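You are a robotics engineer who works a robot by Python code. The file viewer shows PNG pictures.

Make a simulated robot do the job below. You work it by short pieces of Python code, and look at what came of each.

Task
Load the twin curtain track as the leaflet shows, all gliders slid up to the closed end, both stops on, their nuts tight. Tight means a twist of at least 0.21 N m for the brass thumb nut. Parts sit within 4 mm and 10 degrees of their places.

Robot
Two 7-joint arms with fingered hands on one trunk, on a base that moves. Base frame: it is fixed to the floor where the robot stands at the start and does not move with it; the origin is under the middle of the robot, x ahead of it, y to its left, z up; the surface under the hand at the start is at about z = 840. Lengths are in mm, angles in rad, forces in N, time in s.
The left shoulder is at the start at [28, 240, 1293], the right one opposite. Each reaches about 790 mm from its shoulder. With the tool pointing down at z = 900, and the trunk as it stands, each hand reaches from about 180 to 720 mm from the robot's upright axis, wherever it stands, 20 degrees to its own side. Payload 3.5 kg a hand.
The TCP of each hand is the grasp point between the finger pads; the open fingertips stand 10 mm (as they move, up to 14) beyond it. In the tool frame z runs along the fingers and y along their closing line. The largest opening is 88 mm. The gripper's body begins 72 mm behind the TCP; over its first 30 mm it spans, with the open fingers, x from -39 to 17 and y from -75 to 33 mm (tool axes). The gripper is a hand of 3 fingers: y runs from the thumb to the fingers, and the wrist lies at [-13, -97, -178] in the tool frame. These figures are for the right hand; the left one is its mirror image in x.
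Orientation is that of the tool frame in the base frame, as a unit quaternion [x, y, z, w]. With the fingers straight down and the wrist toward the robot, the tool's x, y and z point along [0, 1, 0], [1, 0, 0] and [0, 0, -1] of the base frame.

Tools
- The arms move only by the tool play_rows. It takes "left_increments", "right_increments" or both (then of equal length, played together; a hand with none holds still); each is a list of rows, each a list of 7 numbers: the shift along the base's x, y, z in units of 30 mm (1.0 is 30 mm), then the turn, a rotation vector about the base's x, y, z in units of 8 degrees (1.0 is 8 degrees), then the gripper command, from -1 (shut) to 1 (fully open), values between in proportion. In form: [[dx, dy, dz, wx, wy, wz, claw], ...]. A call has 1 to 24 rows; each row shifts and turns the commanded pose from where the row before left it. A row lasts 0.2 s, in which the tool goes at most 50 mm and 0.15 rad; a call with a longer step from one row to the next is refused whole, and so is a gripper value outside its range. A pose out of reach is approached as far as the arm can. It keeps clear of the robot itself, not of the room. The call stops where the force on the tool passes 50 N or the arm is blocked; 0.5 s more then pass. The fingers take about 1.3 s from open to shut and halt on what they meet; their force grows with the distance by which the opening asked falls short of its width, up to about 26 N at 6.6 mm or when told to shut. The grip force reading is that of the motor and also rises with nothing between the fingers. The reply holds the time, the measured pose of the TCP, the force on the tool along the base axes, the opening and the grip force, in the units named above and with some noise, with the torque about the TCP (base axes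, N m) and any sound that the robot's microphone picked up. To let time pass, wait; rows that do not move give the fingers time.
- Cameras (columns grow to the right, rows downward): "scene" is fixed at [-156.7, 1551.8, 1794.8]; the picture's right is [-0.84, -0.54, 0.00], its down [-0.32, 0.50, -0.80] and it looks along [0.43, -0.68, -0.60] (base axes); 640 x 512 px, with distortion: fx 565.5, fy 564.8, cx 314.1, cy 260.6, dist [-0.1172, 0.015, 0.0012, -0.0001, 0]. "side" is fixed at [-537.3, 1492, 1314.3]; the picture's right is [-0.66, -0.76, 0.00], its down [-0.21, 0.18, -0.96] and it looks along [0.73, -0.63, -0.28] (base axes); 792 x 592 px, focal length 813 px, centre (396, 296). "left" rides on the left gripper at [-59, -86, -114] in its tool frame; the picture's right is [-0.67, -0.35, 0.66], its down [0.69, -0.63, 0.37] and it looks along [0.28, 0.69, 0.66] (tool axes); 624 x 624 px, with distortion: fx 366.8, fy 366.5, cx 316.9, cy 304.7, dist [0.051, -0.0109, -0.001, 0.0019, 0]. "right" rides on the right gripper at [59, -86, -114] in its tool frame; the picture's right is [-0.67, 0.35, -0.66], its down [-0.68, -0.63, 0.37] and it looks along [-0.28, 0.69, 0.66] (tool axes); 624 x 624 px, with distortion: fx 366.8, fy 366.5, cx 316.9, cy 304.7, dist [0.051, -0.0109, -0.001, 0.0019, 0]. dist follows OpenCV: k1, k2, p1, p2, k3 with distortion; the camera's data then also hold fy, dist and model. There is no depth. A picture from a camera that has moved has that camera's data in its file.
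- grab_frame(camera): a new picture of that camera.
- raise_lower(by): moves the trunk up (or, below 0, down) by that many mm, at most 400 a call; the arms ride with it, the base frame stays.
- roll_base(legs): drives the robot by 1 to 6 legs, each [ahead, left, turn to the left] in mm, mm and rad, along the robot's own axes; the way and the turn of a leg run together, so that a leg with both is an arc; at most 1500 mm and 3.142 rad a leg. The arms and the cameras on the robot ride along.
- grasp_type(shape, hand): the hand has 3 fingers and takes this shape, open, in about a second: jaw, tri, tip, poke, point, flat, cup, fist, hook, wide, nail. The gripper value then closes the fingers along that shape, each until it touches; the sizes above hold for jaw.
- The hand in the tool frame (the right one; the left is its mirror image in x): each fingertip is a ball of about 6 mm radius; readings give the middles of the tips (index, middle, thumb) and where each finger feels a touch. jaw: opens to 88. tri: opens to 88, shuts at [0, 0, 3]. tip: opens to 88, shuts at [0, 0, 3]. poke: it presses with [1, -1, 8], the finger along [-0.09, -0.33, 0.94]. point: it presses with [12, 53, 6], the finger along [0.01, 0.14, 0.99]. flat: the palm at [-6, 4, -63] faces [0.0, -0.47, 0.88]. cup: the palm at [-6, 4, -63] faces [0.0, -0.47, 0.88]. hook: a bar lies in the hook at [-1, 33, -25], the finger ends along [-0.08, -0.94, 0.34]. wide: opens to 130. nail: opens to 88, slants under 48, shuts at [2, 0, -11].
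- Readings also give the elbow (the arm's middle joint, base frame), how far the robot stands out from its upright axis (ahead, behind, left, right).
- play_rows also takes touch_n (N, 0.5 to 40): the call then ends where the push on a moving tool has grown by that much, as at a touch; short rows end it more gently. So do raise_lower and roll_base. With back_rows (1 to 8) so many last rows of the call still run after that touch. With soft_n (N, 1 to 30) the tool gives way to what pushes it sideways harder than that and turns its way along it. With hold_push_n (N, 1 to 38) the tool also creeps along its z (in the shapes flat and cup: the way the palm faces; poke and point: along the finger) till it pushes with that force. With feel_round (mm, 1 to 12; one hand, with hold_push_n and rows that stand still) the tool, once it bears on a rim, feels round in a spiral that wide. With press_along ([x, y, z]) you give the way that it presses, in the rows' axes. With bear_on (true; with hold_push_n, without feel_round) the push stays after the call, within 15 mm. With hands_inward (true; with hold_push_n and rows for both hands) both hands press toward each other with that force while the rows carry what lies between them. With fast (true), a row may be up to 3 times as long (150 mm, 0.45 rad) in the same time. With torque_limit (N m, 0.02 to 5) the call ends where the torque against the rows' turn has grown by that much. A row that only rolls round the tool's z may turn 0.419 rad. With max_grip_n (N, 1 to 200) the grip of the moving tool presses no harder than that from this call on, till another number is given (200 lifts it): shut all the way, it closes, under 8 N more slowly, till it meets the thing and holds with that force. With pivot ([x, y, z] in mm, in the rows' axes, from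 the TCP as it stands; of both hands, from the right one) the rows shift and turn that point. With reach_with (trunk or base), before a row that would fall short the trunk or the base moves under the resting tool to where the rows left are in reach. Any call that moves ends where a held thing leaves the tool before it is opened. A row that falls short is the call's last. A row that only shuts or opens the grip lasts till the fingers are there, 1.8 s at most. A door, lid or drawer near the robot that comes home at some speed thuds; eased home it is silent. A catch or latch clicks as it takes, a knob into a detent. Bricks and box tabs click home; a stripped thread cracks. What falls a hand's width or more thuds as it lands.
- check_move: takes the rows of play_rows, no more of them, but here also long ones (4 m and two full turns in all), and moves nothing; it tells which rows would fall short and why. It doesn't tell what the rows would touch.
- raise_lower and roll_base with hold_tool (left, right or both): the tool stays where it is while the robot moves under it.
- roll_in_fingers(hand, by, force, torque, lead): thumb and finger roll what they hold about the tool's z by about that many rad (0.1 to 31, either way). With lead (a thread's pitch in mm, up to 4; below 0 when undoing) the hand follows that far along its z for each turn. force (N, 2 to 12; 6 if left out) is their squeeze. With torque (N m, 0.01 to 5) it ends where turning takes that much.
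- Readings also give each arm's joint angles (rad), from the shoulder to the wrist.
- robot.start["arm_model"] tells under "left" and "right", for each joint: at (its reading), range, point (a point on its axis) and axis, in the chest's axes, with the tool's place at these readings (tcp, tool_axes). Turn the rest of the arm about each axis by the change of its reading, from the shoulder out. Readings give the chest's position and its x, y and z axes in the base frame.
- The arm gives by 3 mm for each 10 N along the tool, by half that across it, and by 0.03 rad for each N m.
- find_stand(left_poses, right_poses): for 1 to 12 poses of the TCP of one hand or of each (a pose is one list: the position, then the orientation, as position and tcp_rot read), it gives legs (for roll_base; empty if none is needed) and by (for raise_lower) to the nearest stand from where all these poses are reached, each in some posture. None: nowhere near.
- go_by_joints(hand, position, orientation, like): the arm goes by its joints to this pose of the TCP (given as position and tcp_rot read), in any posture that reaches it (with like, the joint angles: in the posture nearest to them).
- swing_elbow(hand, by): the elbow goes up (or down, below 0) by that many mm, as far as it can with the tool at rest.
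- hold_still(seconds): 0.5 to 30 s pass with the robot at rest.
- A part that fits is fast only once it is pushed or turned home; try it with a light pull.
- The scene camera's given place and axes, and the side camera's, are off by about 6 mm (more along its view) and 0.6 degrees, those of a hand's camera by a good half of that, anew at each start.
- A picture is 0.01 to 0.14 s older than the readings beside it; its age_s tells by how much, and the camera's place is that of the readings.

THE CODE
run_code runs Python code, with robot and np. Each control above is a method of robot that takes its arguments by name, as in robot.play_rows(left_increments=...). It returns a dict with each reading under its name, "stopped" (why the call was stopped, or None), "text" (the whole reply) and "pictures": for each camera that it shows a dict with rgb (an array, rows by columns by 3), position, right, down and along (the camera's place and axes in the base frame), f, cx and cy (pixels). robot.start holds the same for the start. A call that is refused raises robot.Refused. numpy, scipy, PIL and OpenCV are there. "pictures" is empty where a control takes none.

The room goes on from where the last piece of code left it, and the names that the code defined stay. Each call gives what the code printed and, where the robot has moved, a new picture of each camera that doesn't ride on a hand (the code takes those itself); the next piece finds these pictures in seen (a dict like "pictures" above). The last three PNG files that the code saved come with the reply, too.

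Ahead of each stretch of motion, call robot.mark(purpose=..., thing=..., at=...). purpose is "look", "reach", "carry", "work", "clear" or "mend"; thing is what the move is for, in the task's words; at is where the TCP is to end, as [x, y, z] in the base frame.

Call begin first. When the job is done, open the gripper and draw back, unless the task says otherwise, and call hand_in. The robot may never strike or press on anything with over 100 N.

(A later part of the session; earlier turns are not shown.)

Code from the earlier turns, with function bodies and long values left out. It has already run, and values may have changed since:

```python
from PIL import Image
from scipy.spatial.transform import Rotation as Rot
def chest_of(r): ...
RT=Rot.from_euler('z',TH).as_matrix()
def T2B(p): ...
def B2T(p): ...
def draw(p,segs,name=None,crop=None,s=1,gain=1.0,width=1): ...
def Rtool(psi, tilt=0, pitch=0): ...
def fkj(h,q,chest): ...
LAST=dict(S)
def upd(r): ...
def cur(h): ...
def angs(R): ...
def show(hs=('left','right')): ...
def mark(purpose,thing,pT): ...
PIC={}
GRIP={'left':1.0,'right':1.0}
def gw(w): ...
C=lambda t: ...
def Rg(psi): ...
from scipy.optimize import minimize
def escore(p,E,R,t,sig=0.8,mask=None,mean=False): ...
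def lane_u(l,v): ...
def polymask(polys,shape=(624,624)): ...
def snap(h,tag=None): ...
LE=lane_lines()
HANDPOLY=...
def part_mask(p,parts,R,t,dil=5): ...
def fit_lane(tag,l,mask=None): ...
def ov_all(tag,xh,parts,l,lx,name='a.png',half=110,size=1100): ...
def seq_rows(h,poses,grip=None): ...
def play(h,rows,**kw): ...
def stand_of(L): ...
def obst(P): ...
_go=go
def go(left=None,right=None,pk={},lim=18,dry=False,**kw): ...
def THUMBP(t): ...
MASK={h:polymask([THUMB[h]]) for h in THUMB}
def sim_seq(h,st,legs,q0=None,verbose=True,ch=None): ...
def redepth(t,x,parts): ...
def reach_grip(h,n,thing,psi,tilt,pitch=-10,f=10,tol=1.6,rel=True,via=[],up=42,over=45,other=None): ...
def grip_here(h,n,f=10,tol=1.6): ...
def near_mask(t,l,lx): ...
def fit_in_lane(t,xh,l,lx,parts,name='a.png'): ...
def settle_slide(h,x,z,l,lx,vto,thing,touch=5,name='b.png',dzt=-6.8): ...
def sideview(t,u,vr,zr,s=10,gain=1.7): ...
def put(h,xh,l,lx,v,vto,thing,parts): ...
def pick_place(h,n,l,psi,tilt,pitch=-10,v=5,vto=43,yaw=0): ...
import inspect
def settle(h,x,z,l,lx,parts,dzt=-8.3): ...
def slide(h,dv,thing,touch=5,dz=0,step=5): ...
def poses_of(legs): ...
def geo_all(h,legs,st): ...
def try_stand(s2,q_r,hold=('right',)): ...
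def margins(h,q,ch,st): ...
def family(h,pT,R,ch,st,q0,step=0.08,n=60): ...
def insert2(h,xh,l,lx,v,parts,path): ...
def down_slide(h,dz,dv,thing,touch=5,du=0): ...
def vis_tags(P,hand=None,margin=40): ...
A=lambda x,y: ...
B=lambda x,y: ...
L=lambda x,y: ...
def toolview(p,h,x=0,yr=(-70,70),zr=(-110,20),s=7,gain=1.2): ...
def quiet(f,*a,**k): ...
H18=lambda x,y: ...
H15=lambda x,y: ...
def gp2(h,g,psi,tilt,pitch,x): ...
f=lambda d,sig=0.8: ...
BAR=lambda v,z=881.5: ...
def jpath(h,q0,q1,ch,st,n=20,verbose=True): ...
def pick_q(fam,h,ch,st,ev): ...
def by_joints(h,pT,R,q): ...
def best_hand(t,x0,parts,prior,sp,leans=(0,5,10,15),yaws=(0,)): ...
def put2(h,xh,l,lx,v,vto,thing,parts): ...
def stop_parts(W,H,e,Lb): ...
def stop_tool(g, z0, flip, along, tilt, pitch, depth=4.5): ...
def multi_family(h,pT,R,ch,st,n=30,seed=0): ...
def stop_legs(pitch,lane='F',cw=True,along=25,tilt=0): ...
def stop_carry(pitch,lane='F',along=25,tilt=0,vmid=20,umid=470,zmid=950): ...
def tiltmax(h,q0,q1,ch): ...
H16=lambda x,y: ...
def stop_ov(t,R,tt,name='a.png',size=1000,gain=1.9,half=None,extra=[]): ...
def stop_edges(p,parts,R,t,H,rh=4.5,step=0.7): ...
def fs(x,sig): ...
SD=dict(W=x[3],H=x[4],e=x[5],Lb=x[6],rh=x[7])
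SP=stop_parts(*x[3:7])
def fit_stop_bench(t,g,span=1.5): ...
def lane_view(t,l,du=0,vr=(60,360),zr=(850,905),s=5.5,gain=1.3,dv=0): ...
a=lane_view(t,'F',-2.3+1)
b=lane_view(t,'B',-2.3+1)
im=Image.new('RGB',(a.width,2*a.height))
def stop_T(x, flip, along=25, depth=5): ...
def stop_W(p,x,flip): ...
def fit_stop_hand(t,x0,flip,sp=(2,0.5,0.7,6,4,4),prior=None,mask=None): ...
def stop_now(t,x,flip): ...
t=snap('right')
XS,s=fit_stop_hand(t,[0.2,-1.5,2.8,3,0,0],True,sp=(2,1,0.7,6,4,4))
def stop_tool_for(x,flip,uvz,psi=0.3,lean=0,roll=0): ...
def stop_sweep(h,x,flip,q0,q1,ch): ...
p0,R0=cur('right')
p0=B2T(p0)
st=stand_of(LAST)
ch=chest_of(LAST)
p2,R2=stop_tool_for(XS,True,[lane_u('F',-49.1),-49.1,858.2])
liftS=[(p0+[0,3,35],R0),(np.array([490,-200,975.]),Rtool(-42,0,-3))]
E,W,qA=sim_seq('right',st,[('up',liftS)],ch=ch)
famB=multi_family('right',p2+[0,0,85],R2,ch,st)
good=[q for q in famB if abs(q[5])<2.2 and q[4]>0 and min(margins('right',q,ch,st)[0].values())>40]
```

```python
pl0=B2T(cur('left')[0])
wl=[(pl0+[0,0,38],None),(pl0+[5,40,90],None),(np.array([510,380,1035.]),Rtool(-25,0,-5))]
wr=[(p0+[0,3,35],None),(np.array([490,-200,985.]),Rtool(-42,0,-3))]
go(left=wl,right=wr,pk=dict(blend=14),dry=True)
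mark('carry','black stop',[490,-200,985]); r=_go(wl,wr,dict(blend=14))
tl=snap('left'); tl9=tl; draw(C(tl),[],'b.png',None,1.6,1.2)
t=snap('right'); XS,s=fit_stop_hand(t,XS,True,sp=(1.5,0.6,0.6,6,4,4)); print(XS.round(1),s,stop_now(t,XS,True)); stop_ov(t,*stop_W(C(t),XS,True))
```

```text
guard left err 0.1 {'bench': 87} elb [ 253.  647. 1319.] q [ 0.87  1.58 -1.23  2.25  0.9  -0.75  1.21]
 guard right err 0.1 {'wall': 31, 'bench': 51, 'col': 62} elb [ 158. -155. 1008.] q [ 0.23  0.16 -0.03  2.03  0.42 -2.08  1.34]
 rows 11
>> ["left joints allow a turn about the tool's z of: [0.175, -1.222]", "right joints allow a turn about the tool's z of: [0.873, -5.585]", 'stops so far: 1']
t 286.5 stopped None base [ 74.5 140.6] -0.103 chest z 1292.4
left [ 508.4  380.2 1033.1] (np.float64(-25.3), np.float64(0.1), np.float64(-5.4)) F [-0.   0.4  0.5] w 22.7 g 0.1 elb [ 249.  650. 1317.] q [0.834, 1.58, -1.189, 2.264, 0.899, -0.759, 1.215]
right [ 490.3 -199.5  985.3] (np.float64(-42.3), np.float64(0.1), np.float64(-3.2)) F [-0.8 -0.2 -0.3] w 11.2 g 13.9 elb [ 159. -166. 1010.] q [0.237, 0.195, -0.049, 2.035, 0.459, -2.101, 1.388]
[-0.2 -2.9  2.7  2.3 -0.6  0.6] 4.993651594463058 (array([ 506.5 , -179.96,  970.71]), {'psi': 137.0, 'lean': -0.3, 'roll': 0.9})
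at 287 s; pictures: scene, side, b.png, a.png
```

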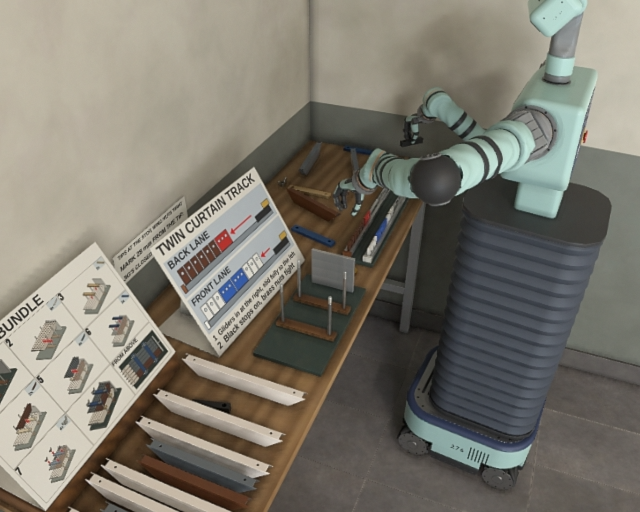

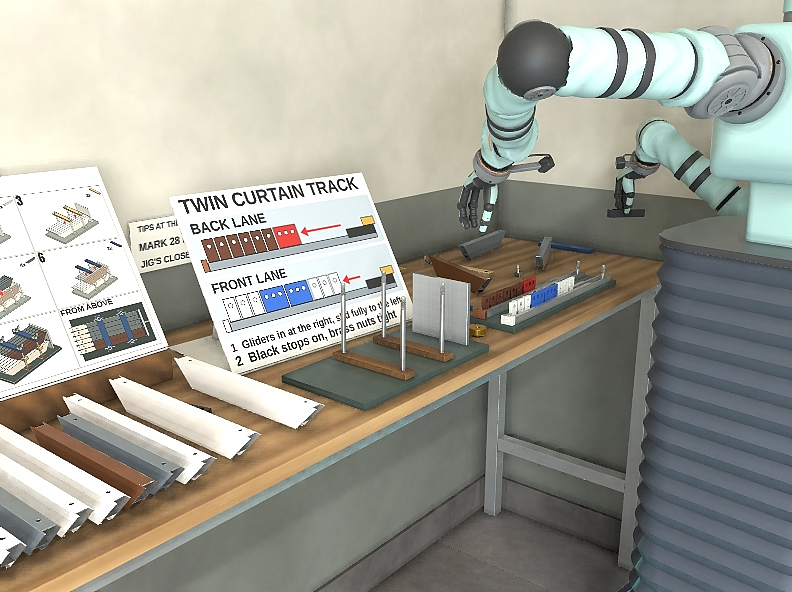

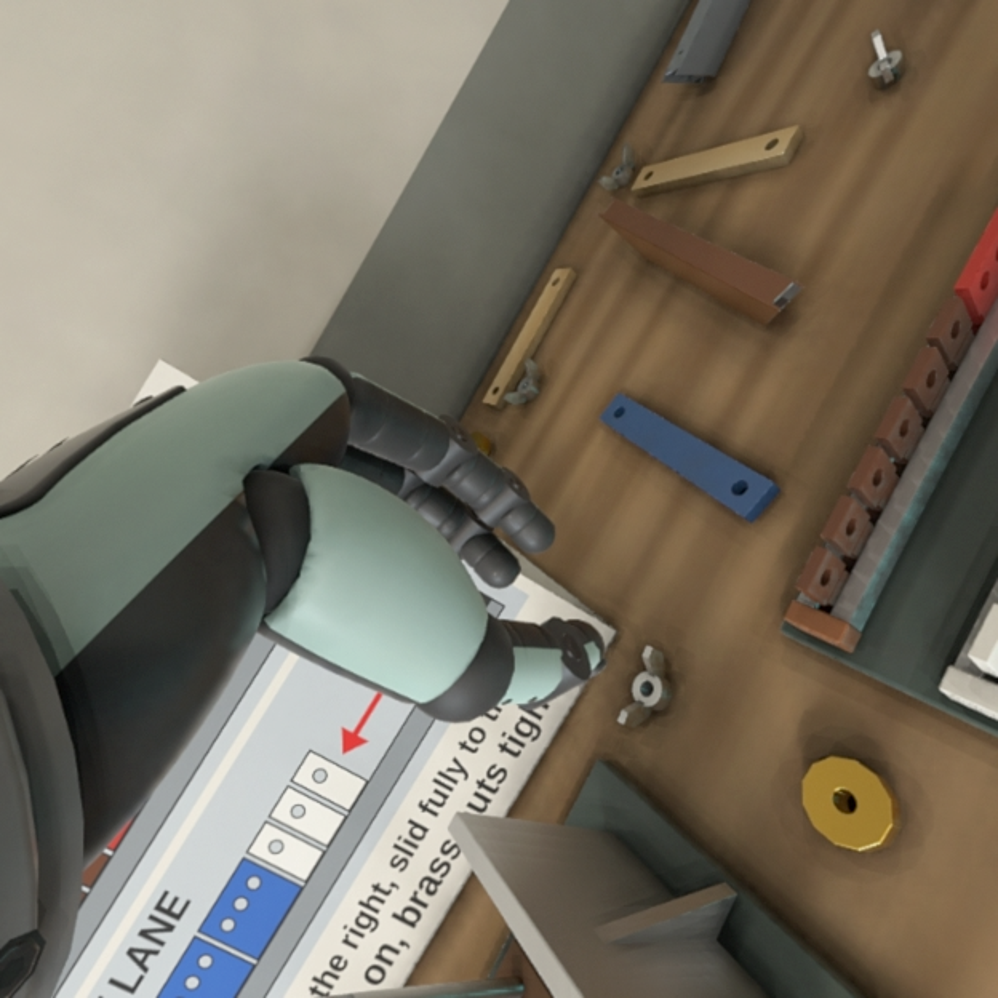

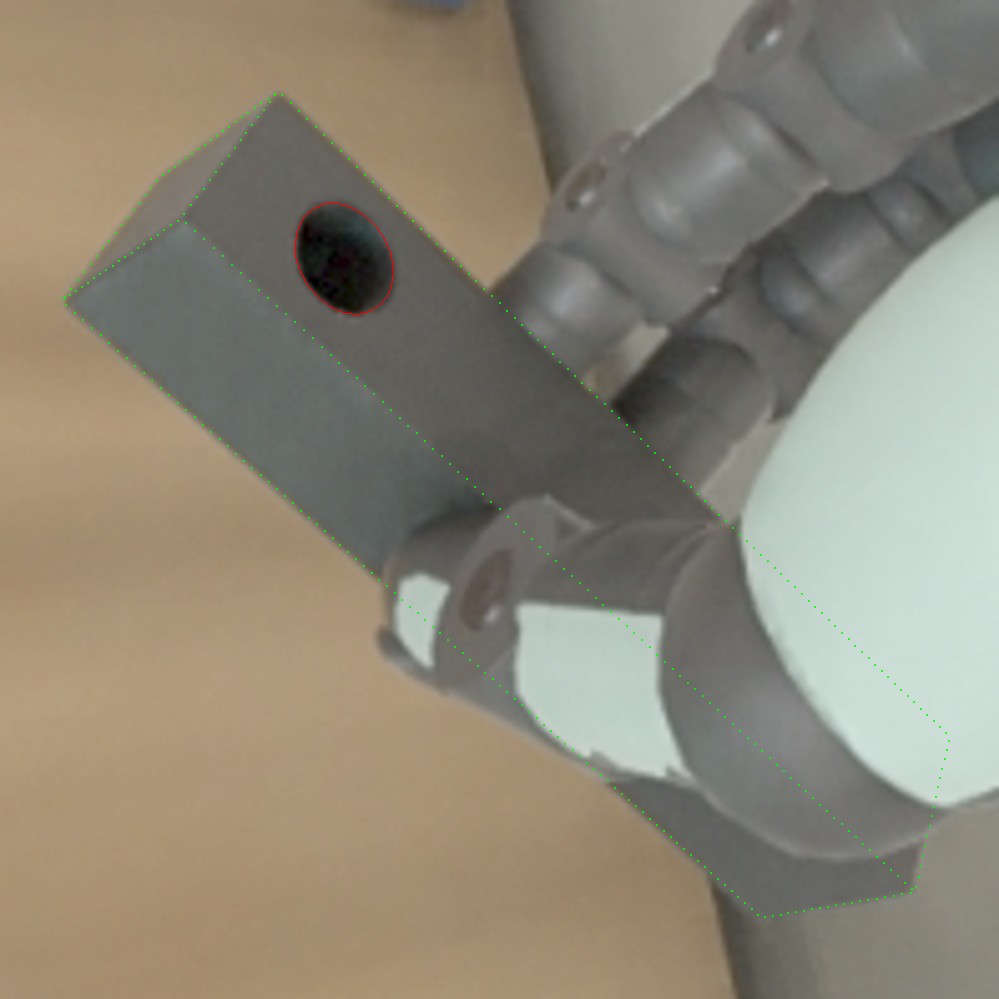

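```python
qA=np.array(LAST['right_joint angles']); ch=chest_of(LAST)
p2,R2=stop_tool_for(XS,True,[lane_u('F',-49.1),-49.1,858.2])
fam=family('right',p2+[0,0,100],R2,ch,st,np.array([1.31,0.53,-1.55,1.2,2.72,-2.08,-1.67]))
qB=min(fam,key=lambda q:abs(q[5]+2.05)+abs(q[2]+1.6)); print(qB.round(2)); W,ps=jpath('right',qA,qB,ch,st); lo,hi=stop_sweep('right',XS,True,qA,qB,ch); print(lo,hi)
assert lo[2]>912 and W['wall']>40
mark('carry','black stop',p2+[0,0,100])
try: r=by_joints('right',p2+[0,0,100],R2,qB)
except robot.Refused as e: print('refused',e)
t=snap('right'); draw(C(t),[],'a.png',None,1.6,1.2)
```

```text
[ 1.37  0.55 -1.6   1.26  2.74 -2.04 -1.68]
{'wall': 115, 'col': 69}
[[489.0, -200.0, 988.0], [513.0, -121.0, 986.0], [518.0, -56.0, 983.0], [510.0, -9.0, 977.0], [496.0, 21.0, 968.0], [482.0, 34.0, 958.0], [468.0, 35.0, 950.0], [458.0, 25.0, 945.0], [452.0, 10.0, 947.0], [451.0, -8.0, 956.0], [458.0, -24.0, 974.0]]
[ 433. -238.  921.] [547.  68. 997.]
>> ['stops so far: 1']
t 289.7 stopped None base [ 74.5 140.6] -0.103 chest z 1292.1
right [458.3 -24.3 973.3] (np.float64(-179.1), np.float64(0.4), np.float64(-2.2)) F [-0.5  0.5 -0.6] w 10.1 g 13.9 elb [ 370. -199. 1254.] q [1.354, 0.569, -1.566, 1.283, 2.724, -2.054, -1.646]
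at 290 s; pictures: scene, side, a.png
```

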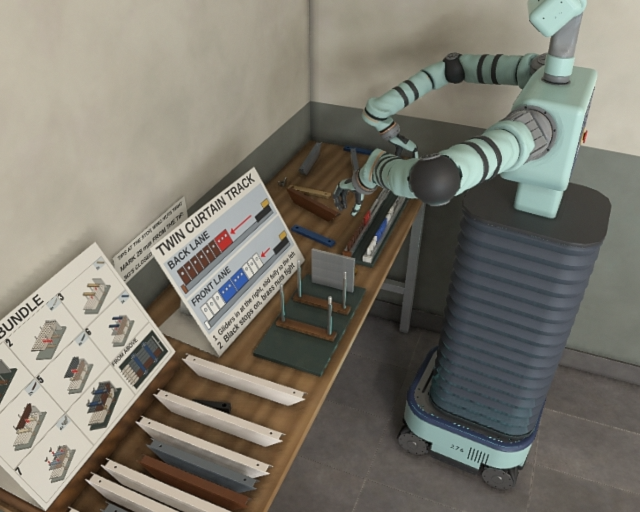

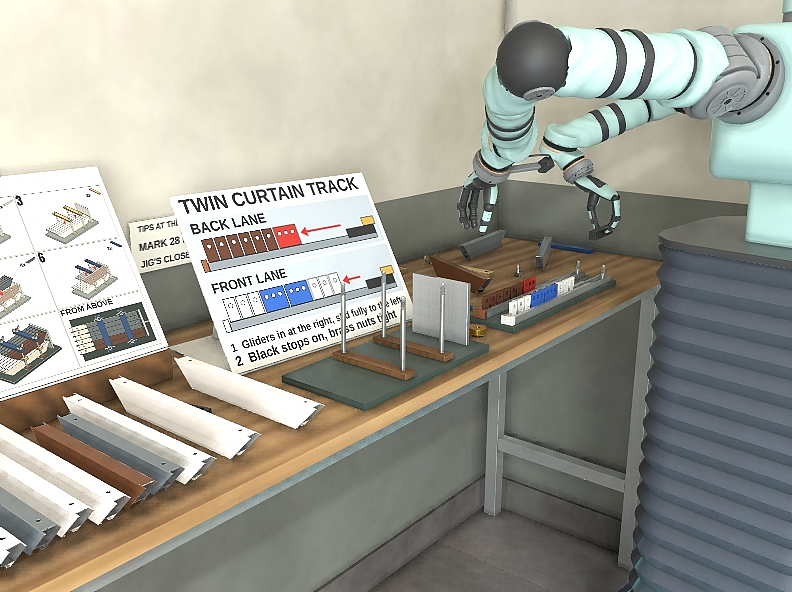

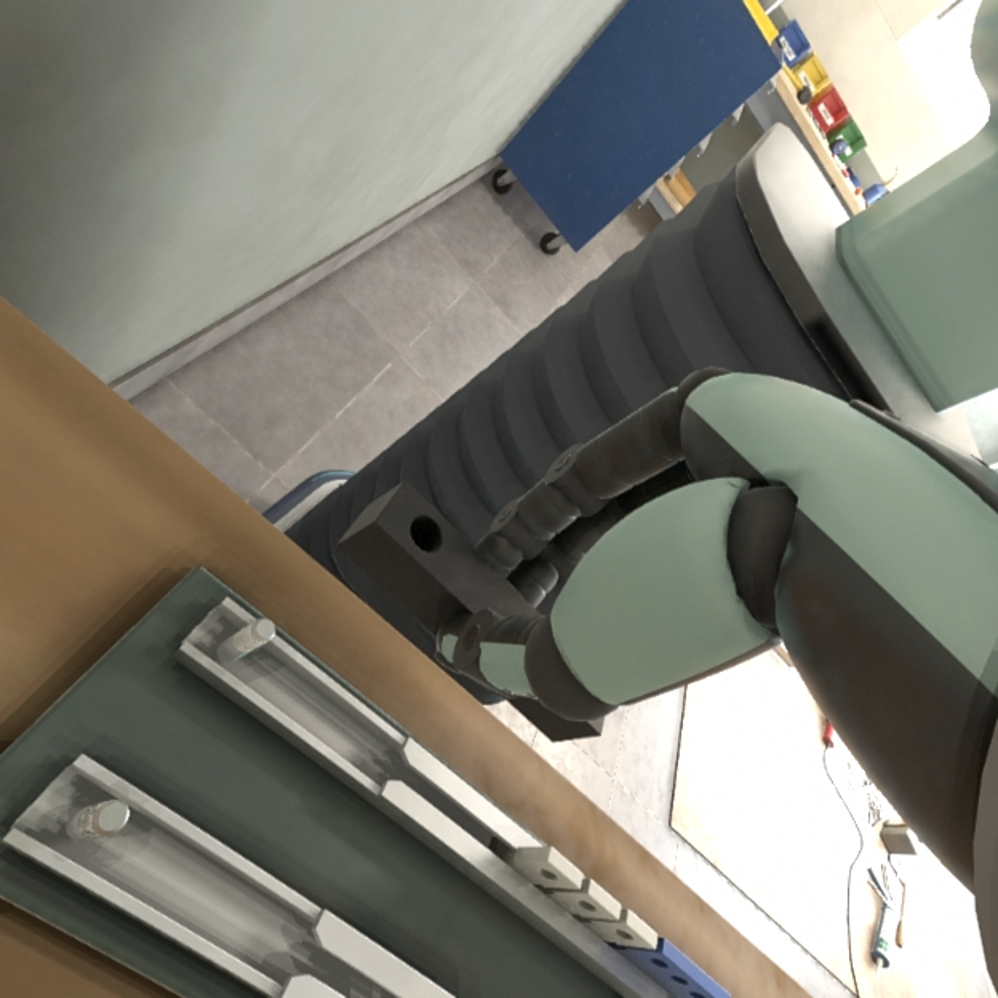

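```python
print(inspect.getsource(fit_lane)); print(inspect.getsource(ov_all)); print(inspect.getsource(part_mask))
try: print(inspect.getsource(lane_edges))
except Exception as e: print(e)
tH=t
p1,R1=stop_tool_for(XS,True,[lane_u('F',-49.1),-49.1,899.])
mark('carry','black stop',p1); r=go(right=[(p1,R1)])
t=snap('right'); XS,s=fit_stop_hand(t,XS,True,sp=(1.5,0.6,0.5,6,4,4)); print(XS.round(1),s,stop_now(t,XS,True))
stop_ov(t,*stop_W(C(t),XS,True),half=150,size=1200,gain=1.6)
```

```text
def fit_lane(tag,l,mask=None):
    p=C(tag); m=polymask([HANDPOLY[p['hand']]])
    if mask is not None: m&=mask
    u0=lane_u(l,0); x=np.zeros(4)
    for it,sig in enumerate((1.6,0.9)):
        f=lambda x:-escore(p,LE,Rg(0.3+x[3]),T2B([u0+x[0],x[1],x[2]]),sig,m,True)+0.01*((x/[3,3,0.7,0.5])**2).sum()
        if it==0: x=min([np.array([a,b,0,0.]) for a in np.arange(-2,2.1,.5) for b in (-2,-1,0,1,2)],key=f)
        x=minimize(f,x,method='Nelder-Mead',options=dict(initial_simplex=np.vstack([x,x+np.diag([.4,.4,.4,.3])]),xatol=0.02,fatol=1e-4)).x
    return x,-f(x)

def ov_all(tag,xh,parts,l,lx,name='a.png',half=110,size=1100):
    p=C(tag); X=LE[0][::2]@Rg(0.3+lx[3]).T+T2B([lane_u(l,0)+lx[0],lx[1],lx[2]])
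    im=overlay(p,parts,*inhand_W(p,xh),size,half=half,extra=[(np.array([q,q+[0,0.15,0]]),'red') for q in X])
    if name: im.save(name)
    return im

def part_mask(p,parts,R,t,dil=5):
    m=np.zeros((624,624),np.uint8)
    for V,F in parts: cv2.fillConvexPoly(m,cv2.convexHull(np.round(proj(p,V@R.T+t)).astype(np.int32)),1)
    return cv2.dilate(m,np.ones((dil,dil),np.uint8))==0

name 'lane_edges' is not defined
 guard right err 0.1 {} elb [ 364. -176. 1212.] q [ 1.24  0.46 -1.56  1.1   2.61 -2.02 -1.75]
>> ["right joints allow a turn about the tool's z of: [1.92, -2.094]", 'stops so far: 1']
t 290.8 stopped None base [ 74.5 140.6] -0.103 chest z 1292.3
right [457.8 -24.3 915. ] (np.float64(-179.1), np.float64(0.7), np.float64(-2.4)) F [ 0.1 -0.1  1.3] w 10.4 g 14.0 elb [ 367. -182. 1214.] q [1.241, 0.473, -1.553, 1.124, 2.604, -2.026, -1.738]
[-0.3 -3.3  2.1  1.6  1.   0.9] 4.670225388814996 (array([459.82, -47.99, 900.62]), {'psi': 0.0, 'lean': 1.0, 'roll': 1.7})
at 291 s; pictures: scene, side, a.png
```

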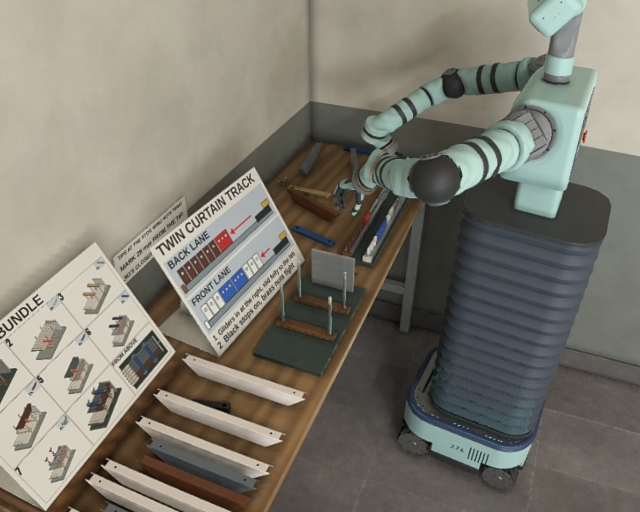

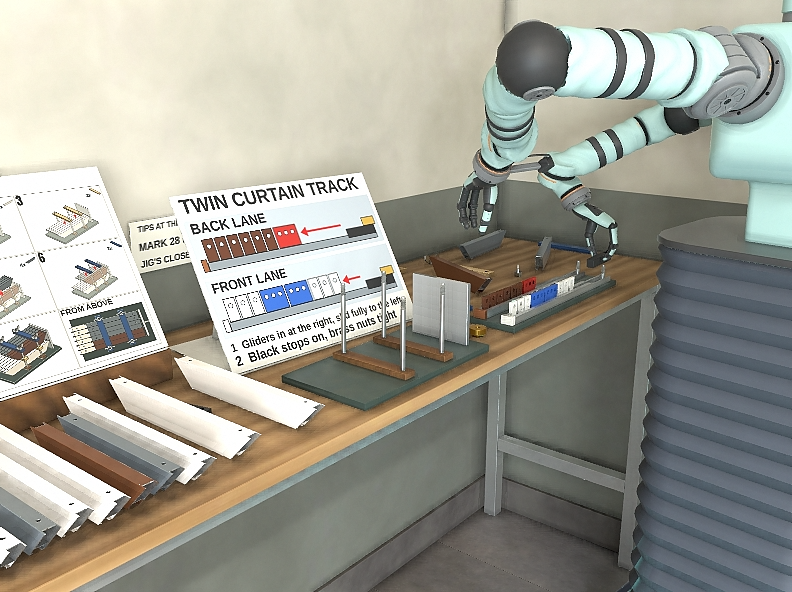

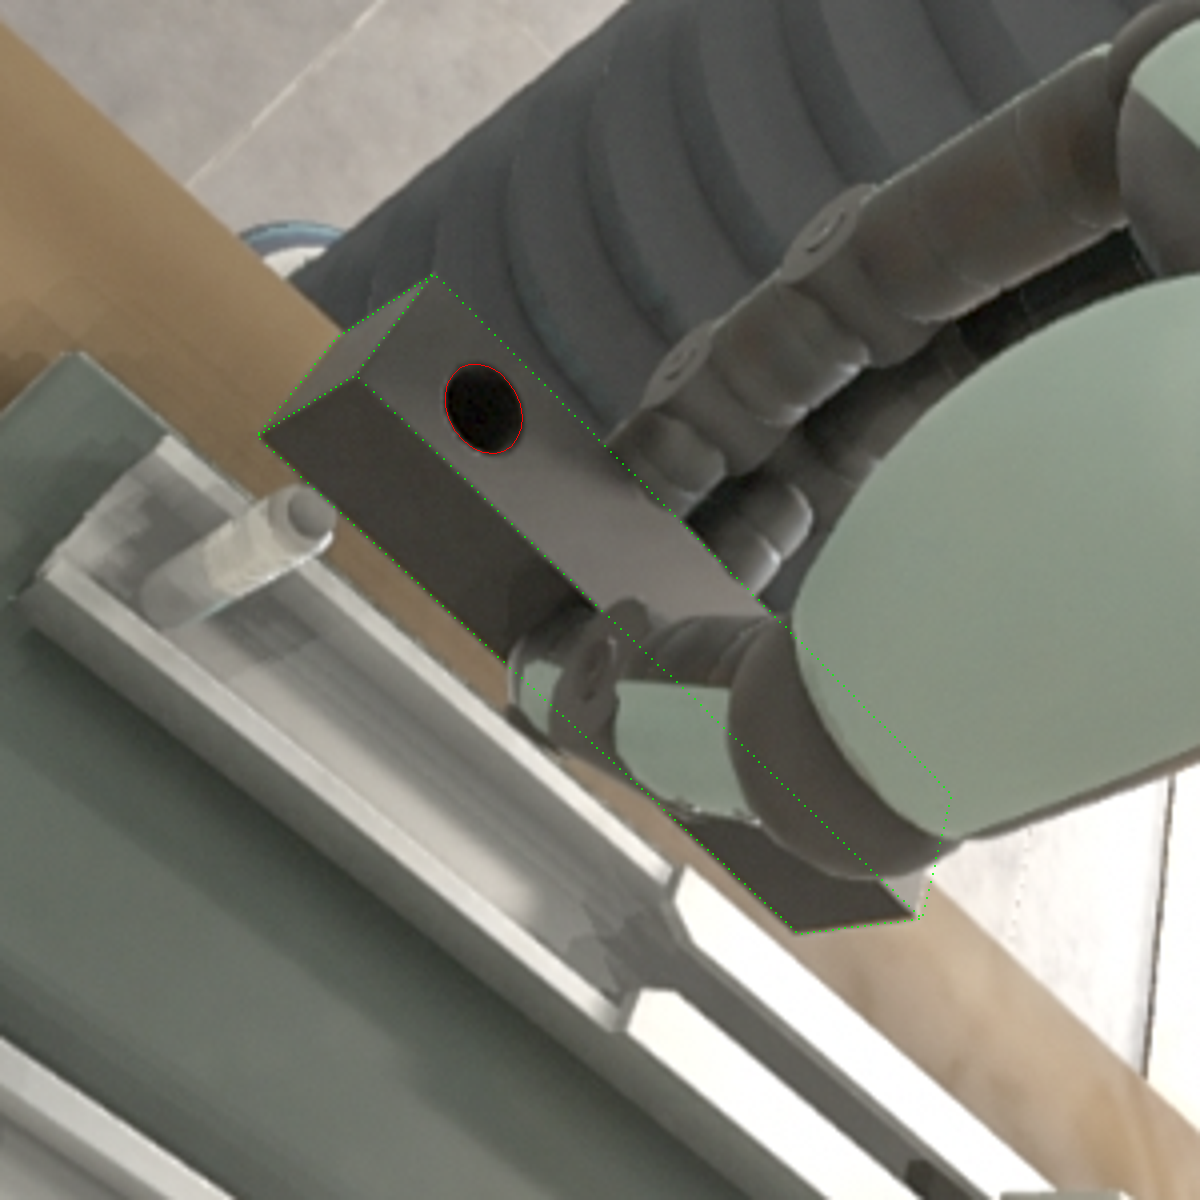

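```python
def fit_lane2(t,l,mask=None,rng=4):
    p=C(t); m=polymask([HANDPOLY[p['hand']]]); m=m if mask is None else m&mask; u0=lane_u(l,0)
    for it,sig in enumerate((1.6,0.9)):
        f=lambda x:-escore(p,LE,Rg(0.3+x[3]),T2B([u0+x[0],x[1],x[2]]),sig,m,True)+0.01*((x/[4,4,1.5,0.7])**2).sum()
        if it==0: x=min([np.array([a,b,0,c]) for a in np.arange(-rng,rng+.1,.5) for b in np.arange(-rng,rng+.1,1) for c in (-0.5,0,0.5)],key=f)
        x=minimize(f,x,method='Nelder-Mead',options=dict(initial_simplex=np.vstack([x,x+np.diag([.4,.4,.4,.3])]),xatol=0.02,fatol=1e-4)).x
    return x,-f(x)
def stud_lines(p,c,ztop,r=3.9,rt=2.8):
    cam=B2T(p['position']); d=cam[:2]-c[:2]; d/=np.linalg.norm(d); n=np.array([-d[1],d[0]]); a=np.linspace(0,2*np.pi,30)
    L_=[T2B([[*(c[:2]+sg*r*n),z] for z in (858.2,ztop-1.3)]) for sg in (1,-1)]
    return L_+[T2B(np.c_[c[0]+rt*np.cos(a),c[1]+rt*np.sin(a),np.full(30,ztop)])]
def lane_pic(t,l,lx,crop,s,gain=1.3,stud=None,extra=[]):
    p=C(t); X=LE[0][::2]@Rg(0.3+lx[3]).T+T2B([lane_u(l,0)+lx[0],lx[1],lx[2]])
    c=B2T(np.array([0,-49.1,0])@Rg(0.3+lx[3]).T+T2B([lane_u(l,0)+lx[0],lx[1],0])) if stud is None else stud
    return draw(p,[(np.array([q,q+[0,0.15,0]]),'red') for q in X]+[(q,(0,255,255,255)) for q in stud_lines(p,c,890.8+lx[2])]+extra,None,crop,s,gain),c
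tA=t; lx,s=fit_lane2(t,'F',part_mask(C(t),SP,*stop_W(C(t),XS,True))); lxH,sH=fit_lane2(tH,'F'); print(lx.round(2),s,lxH.round(2),sH)
a,c=lane_pic(t,'F',lx,(150,320,350,520),4.5); b,cH=lane_pic(tH,'F',lxH,(90,340,290,540),4.5); print(c,cH)
im=Image.new('RGB',(1800,900)); im.paste(a,(0,0)); im.paste(b,(900,0)); im.save('a.png')
```

```text
[ 2.31  0.53 -1.41 -0.04] 6.629369858967598 [ 2.66 -1.11 -0.61 -0.05] 6.692775366520186
[462.7287662  -48.57339903   0.        ] [463.07170998 -50.20699902   0.        ]
at 291 s; pictures: a.png
```

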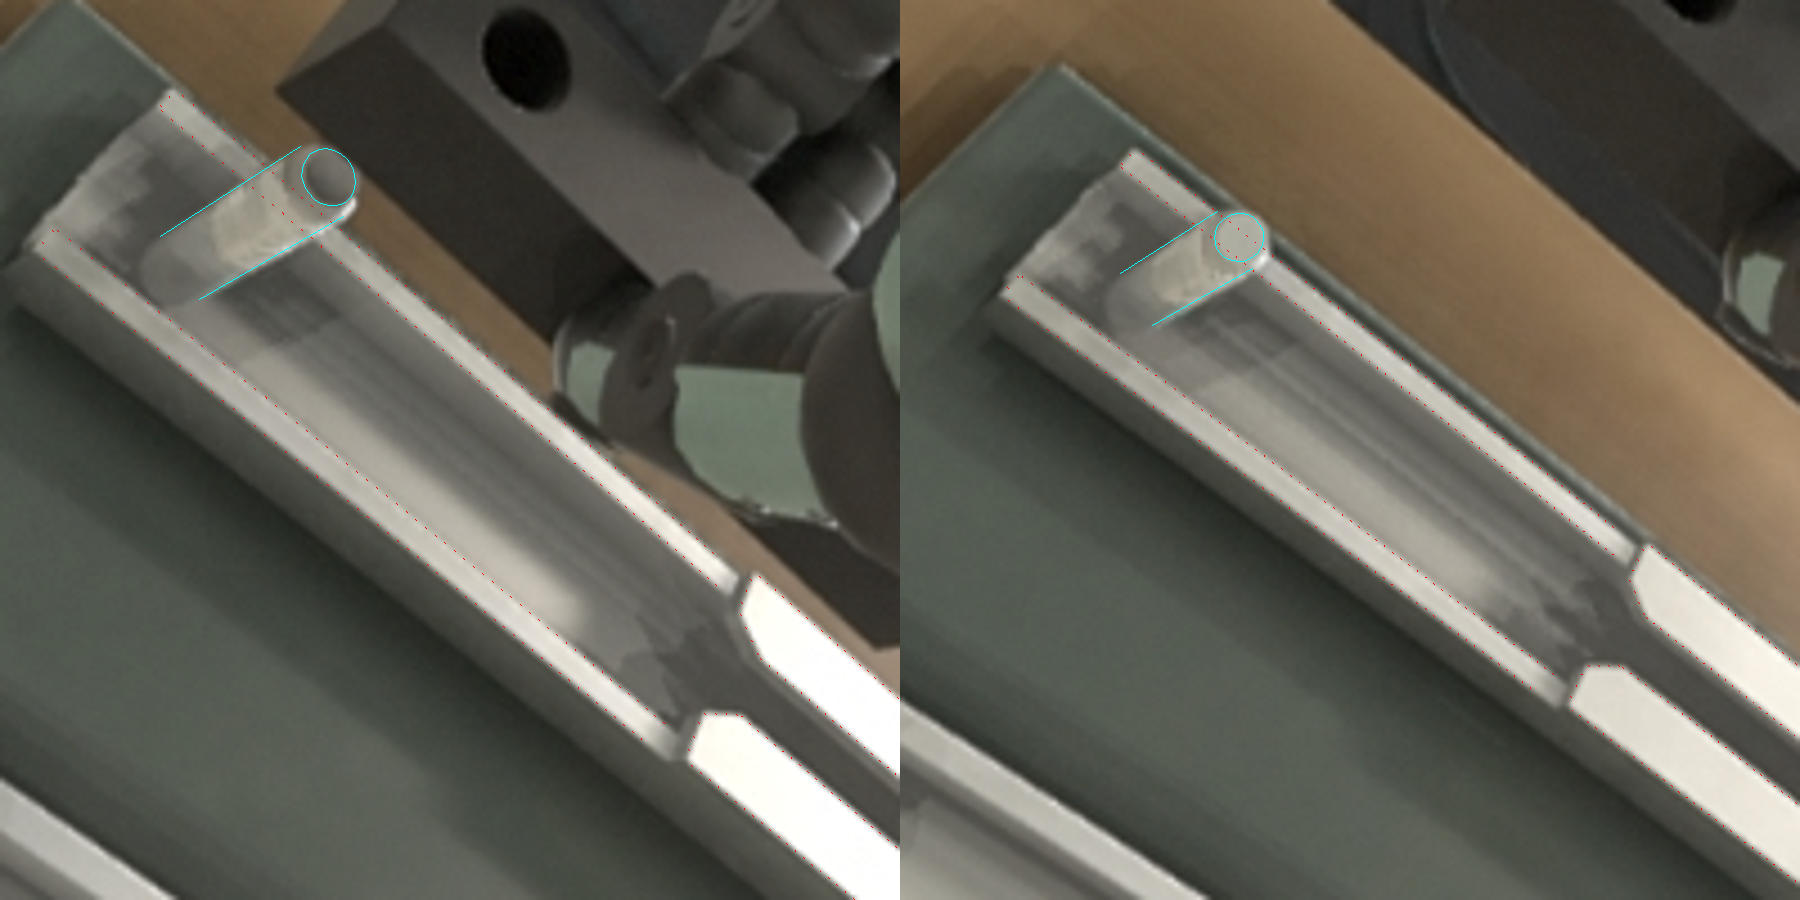

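```python
XS=np.array([-0.25,-3.0,2.5,2.2,0.3,0.6]); print(stop_now(t,XS,True))
cS=np.array([462.7,-48.35]); zt=890.8+lx[2]
ps=[stop_tool_for(XS,True,[*cS,zt+dz],psi=0.3+lx[3]) for dz in (6,3,1.5,0,-1.5,-3,-5,-7,-10,-13,-16,-19)]
mark('work','black stop',ps[-1][0]); r=play('right',seq_rows('right',ps),touch_n=4)
t=snap('right'); XS2,s=fit_stop_hand(t,XS,True,sp=(1.5,0.6,0.5,6,4,4)); lx,s2=fit_lane2(t,'F',part_mask(C(t),SP,*stop_W(C(t),XS2,True)))
print(XS2.round(1),s,stop_now(t,XS2,True),lx.round(2),s2)
X=LE[0][::2]@Rg(0.3+lx[3]).T+T2B([lane_u('F',0)+lx[0],lx[1],lx[2]])
stop_ov(t,*stop_W(C(t),XS2,True),half=130,size=1200,gain=1.5,extra=[(np.array([q,q+[0,0.15,0]]),'red') for q in X])
```

```text
(array([459.78, -47.89, 899.96]), {'psi': 0.3, 'lean': 0.4, 'roll': 1.0})
>> ['stops so far: 1']
t 293.7 stopped None base [ 74.5 140.6] -0.103 chest z 1292.2
right [460.5 -25.4 885.1] (np.float64(-179.0), np.float64(-0.3), np.float64(-2.2)) F [-0.6 -0.8 -0.9] w 10.8 g 14.3 elb [ 358. -169. 1193.] q [1.183, 0.419, -1.532, 1.018, 2.539, -2.007, -1.819]
[-0.4 -3.2  2.1  1.7  2.7  1.4] 4.7816056336138075 (array([461.42, -49.99, 872.7 ]), {'psi': -0.4, 'lean': 0.5, 'roll': 2.4}) [ 1.29 -1.16 -0.77 -0.01] 6.163988499199787
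at 294 s; pictures: scene, side, a.png
```

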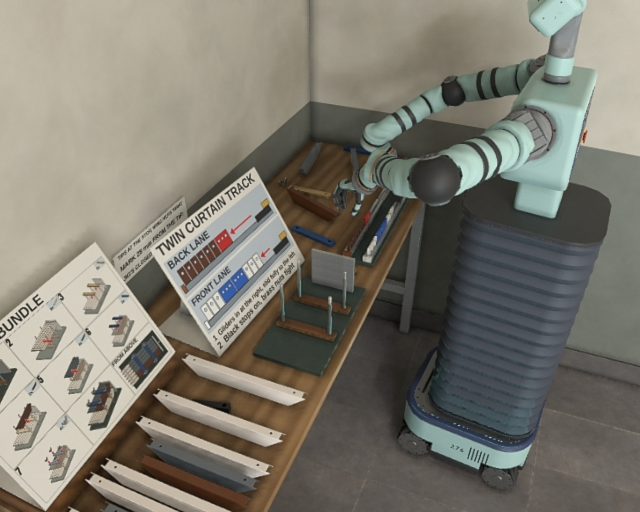

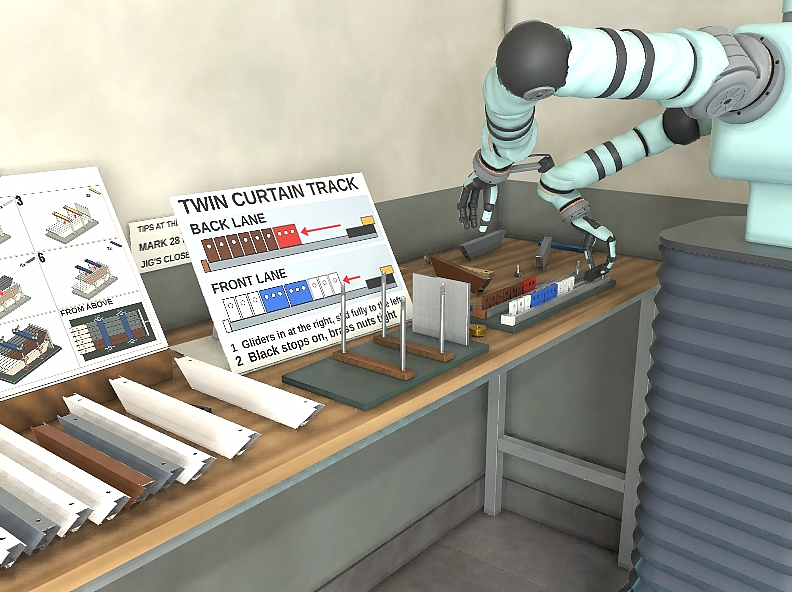

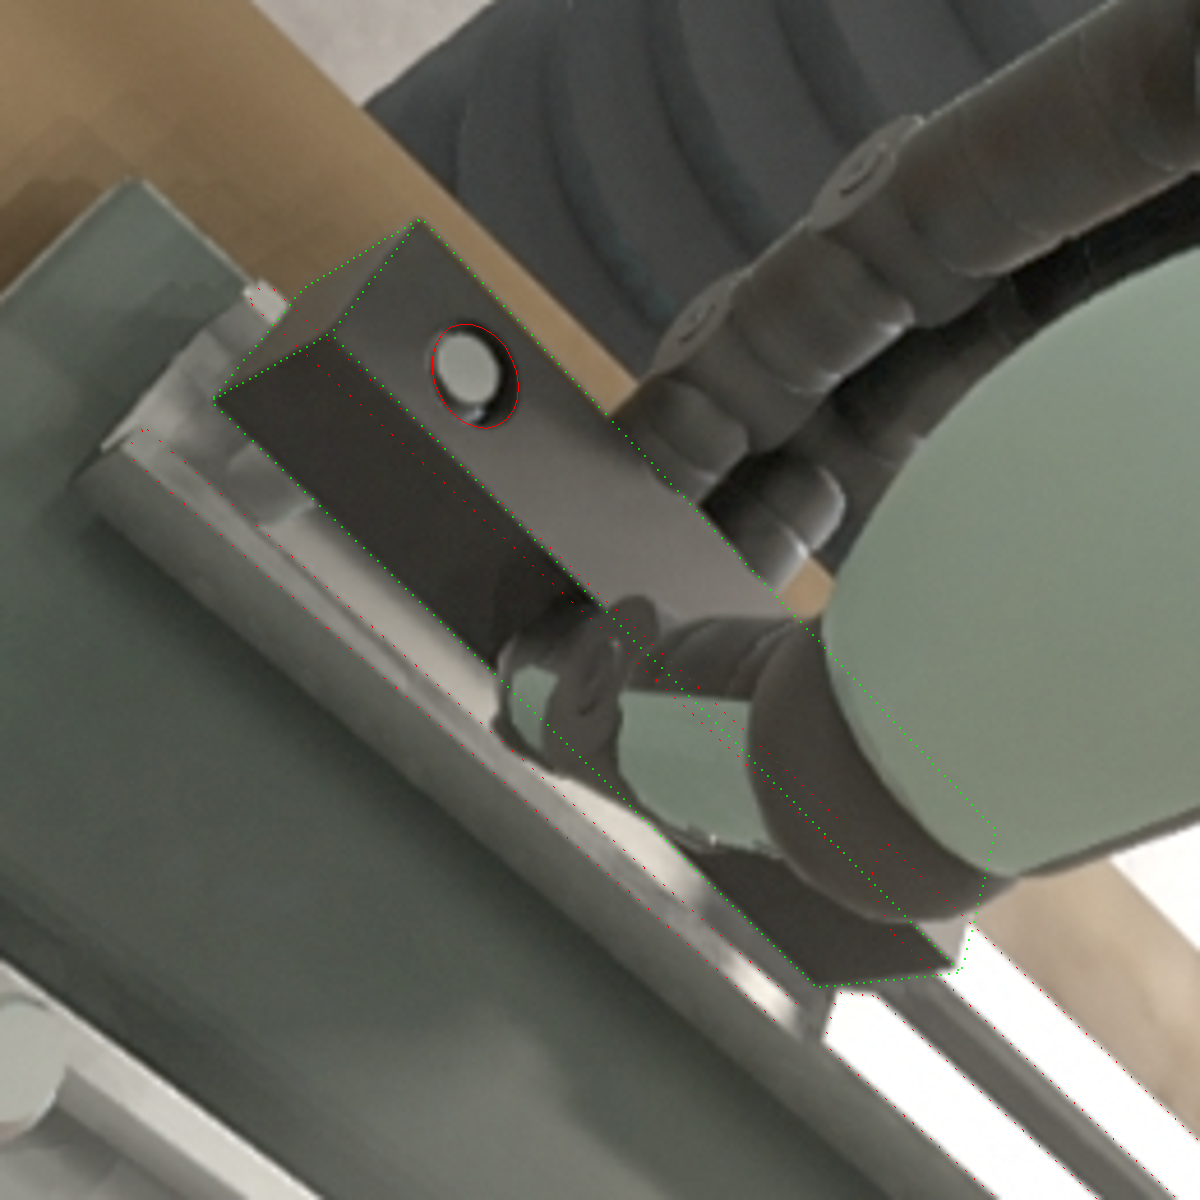

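```python
XS=XS2; g0,a0=stop_now(t,XS,True); zf=858.2+lx[2]
ps=[stop_tool_for(XS,True,[g0[0]+0.15,g0[1],z],psi=0.3+lx[3],roll=rl) for z,rl in ((g0[2]-2,1.2),(g0[2]-4.5,0.3),(zf+8.5,0),(zf+7,0),(zf+5.5,0),(zf+4,0),(zf+2.5,0),(zf+1.2,0),(zf,0))]
mark('work','black stop',ps[-1][0]); r=play('right',seq_rows('right',ps),touch_n=4); print([l for l in r['text'].split('\n') if 'touch' in l])
t=snap('right'); XS2,s=fit_stop_hand(t,XS,True,sp=(1.5,0.6,0.5,6,4,4)); lx,s2=fit_lane2(t,'F',part_mask(C(t),SP,*stop_W(C(t),XS2,True)))
print(XS2.round(1),s,stop_now(t,XS2,True),lx.round(2),s2)
X=LE[0][::2]@Rg(0.3+lx[3]).T+T2B([lane_u('F',0)+lx[0],lx[1],lx[2]])
stop_ov(t,*stop_W(C(t),XS2,True),half=130,size=1200,gain=1.5,extra=[(np.array([q,q+[0,0.15,0]]),'red') for q in X])
```

```text
>> ['stops so far: 1']
t 295.4 stopped stopped in row 6 (right hand): the force on the tool changed by as much as was asked; the commanded pose now lies on the row's line, as far along as the tool got base [ 74.5 140.6] -0.103 chest z 1292.2
right [460.9 -25.9 878.5] (np.float64(-178.4), np.float64(-2.8), np.float64(-1.6)) F [-1.3 -0.2 -0.1] w 11.4 g 14.1 elb [ 354. -174. 1184.] q [1.157, 0.428, -1.506, 1.014, 2.51, -1.988, -1.873]
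['right_touch: [[6.2, 6.7, 2.7], [-9.2, 6.5, 2.8], [0.3, -9.0, 1.9]]']
[ 0.1 -2.6  2.1  1.4  2.8  0.5] 4.3854135642280605 (array([462.83, -48.86, 864.4 ]), {'psi': 0.8, 'lean': 0.2, 'roll': 0.0}) [ 2.51  0.07 -1.18 -0.19] 6.206053915827967
at 295 s; pictures: scene, side, a.png
```

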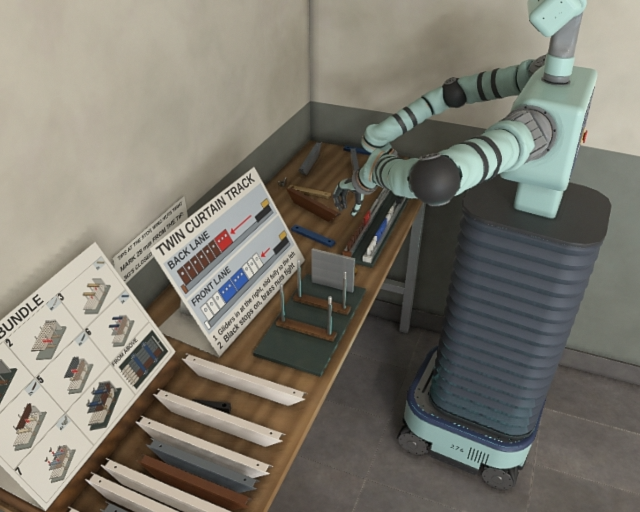

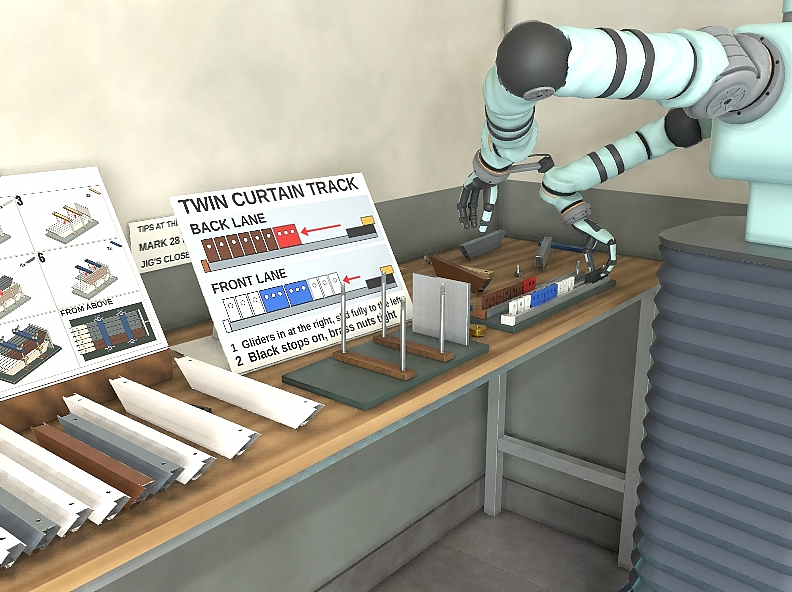

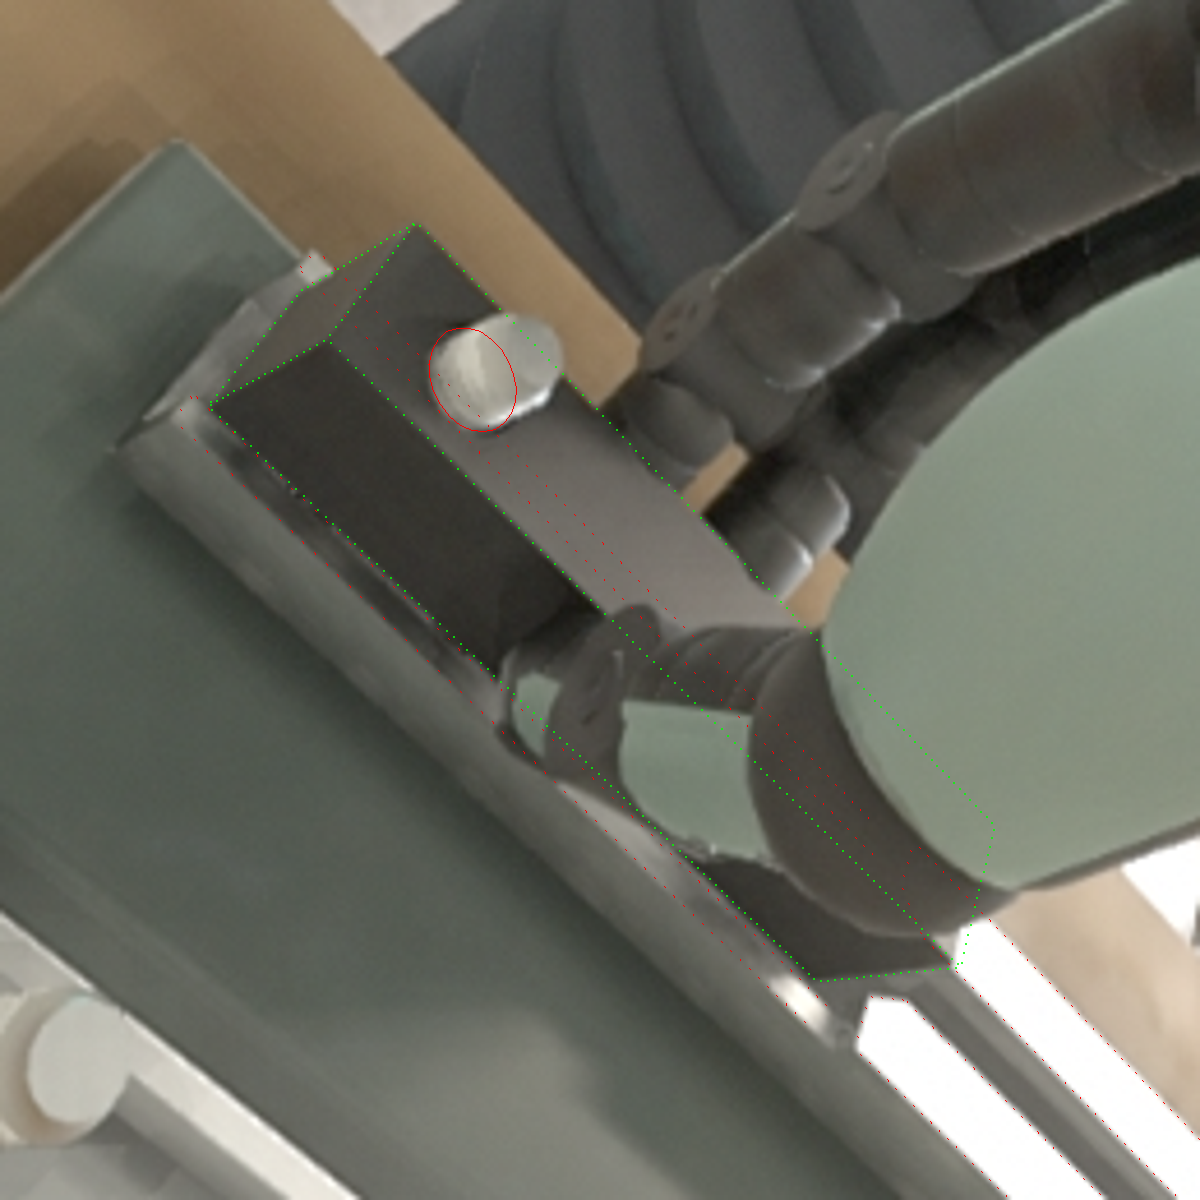

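```python
XS=XS2; g0,a0=stop_now(t,XS,True); zf=858.2+lx[2]
ps=[stop_tool_for(XS,True,[g0[0]+0.25,g0[1],z],psi=a0['psi']-0.95) for z in (g0[2]+0.3,g0[2]-1,g0[2]-2.5,g0[2]-4,zf+2,zf+1,zf)]
r=play('right',seq_rows('right',ps),touch_n=4); print([l for l in r['text'].split('\n') if 'touch' in l])
def stop_look(h,XS,flip,l):
    t=snap(h); XS2,s=fit_stop_hand(t,XS,flip,sp=(1.5,0.6,0.5,6,4,4)); lx,s2=fit_lane2(t,l,part_mask(C(t),SP,*stop_W(C(t),XS2,flip)))
    g,a=stop_now(t,XS2,flip); print(t,XS2.round(1),round(s,2),g,a,lx.round(2),round(s2,1),'du %.2f dv %.2f over floor %.1f'%(g[0]-lane_u(l,g[1])-lx[0],g[1]+48.9-lx[1],g[2]-858.2-lx[2]))
    X=LE[0][::2]@Rg(0.3+lx[3]).T+T2B([lane_u(l,0)+lx[0],lx[1],lx[2]])
    stop_ov(t,*stop_W(C(t),XS2,flip),half=130,size=1200,gain=1.5,extra=[(np.array([q,q+[0,0.15,0]]),'red') for q in X]); return t,XS2,lx
t,XS,lx=stop_look('right',XS,True,'F')
```

```text
>> ['stops so far: 1']
t 297.4 stopped stopped in row 7 (right hand): the force on the tool changed by as much as was asked; the commanded pose now lies on the row's line, as far along as the tool got base [ 74.5 140.6] -0.103 chest z 1292.2
right [461.1 -24.4 872.1] (np.float64(-179.6), np.float64(-2.9), np.float64(-1.2)) F [-1.2 -0.1  1.8] w 11.4 g 13.8 elb [ 353. -171. 1182.] q [1.145, 0.421, -1.499, 0.998, 2.492, -1.97, -1.88]
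['right_touch: [[6.2, 7.8, 3.4], [-7.5, 7.0, 2.8], [-0.2, -8.6, 2.0]]']
r_125 [ 0.  -2.1  2.5  0.3  2.   0.8] 4.33 [462.05 -49.74 858.41] {'psi': -0.3, 'lean': 1.1, 'roll': -0.9} [ 2.42 -1.56 -1.06  0.01] 7.0 du -0.83 dv 0.72 over floor 1.3
at 297 s; pictures: scene, side, a.png
```

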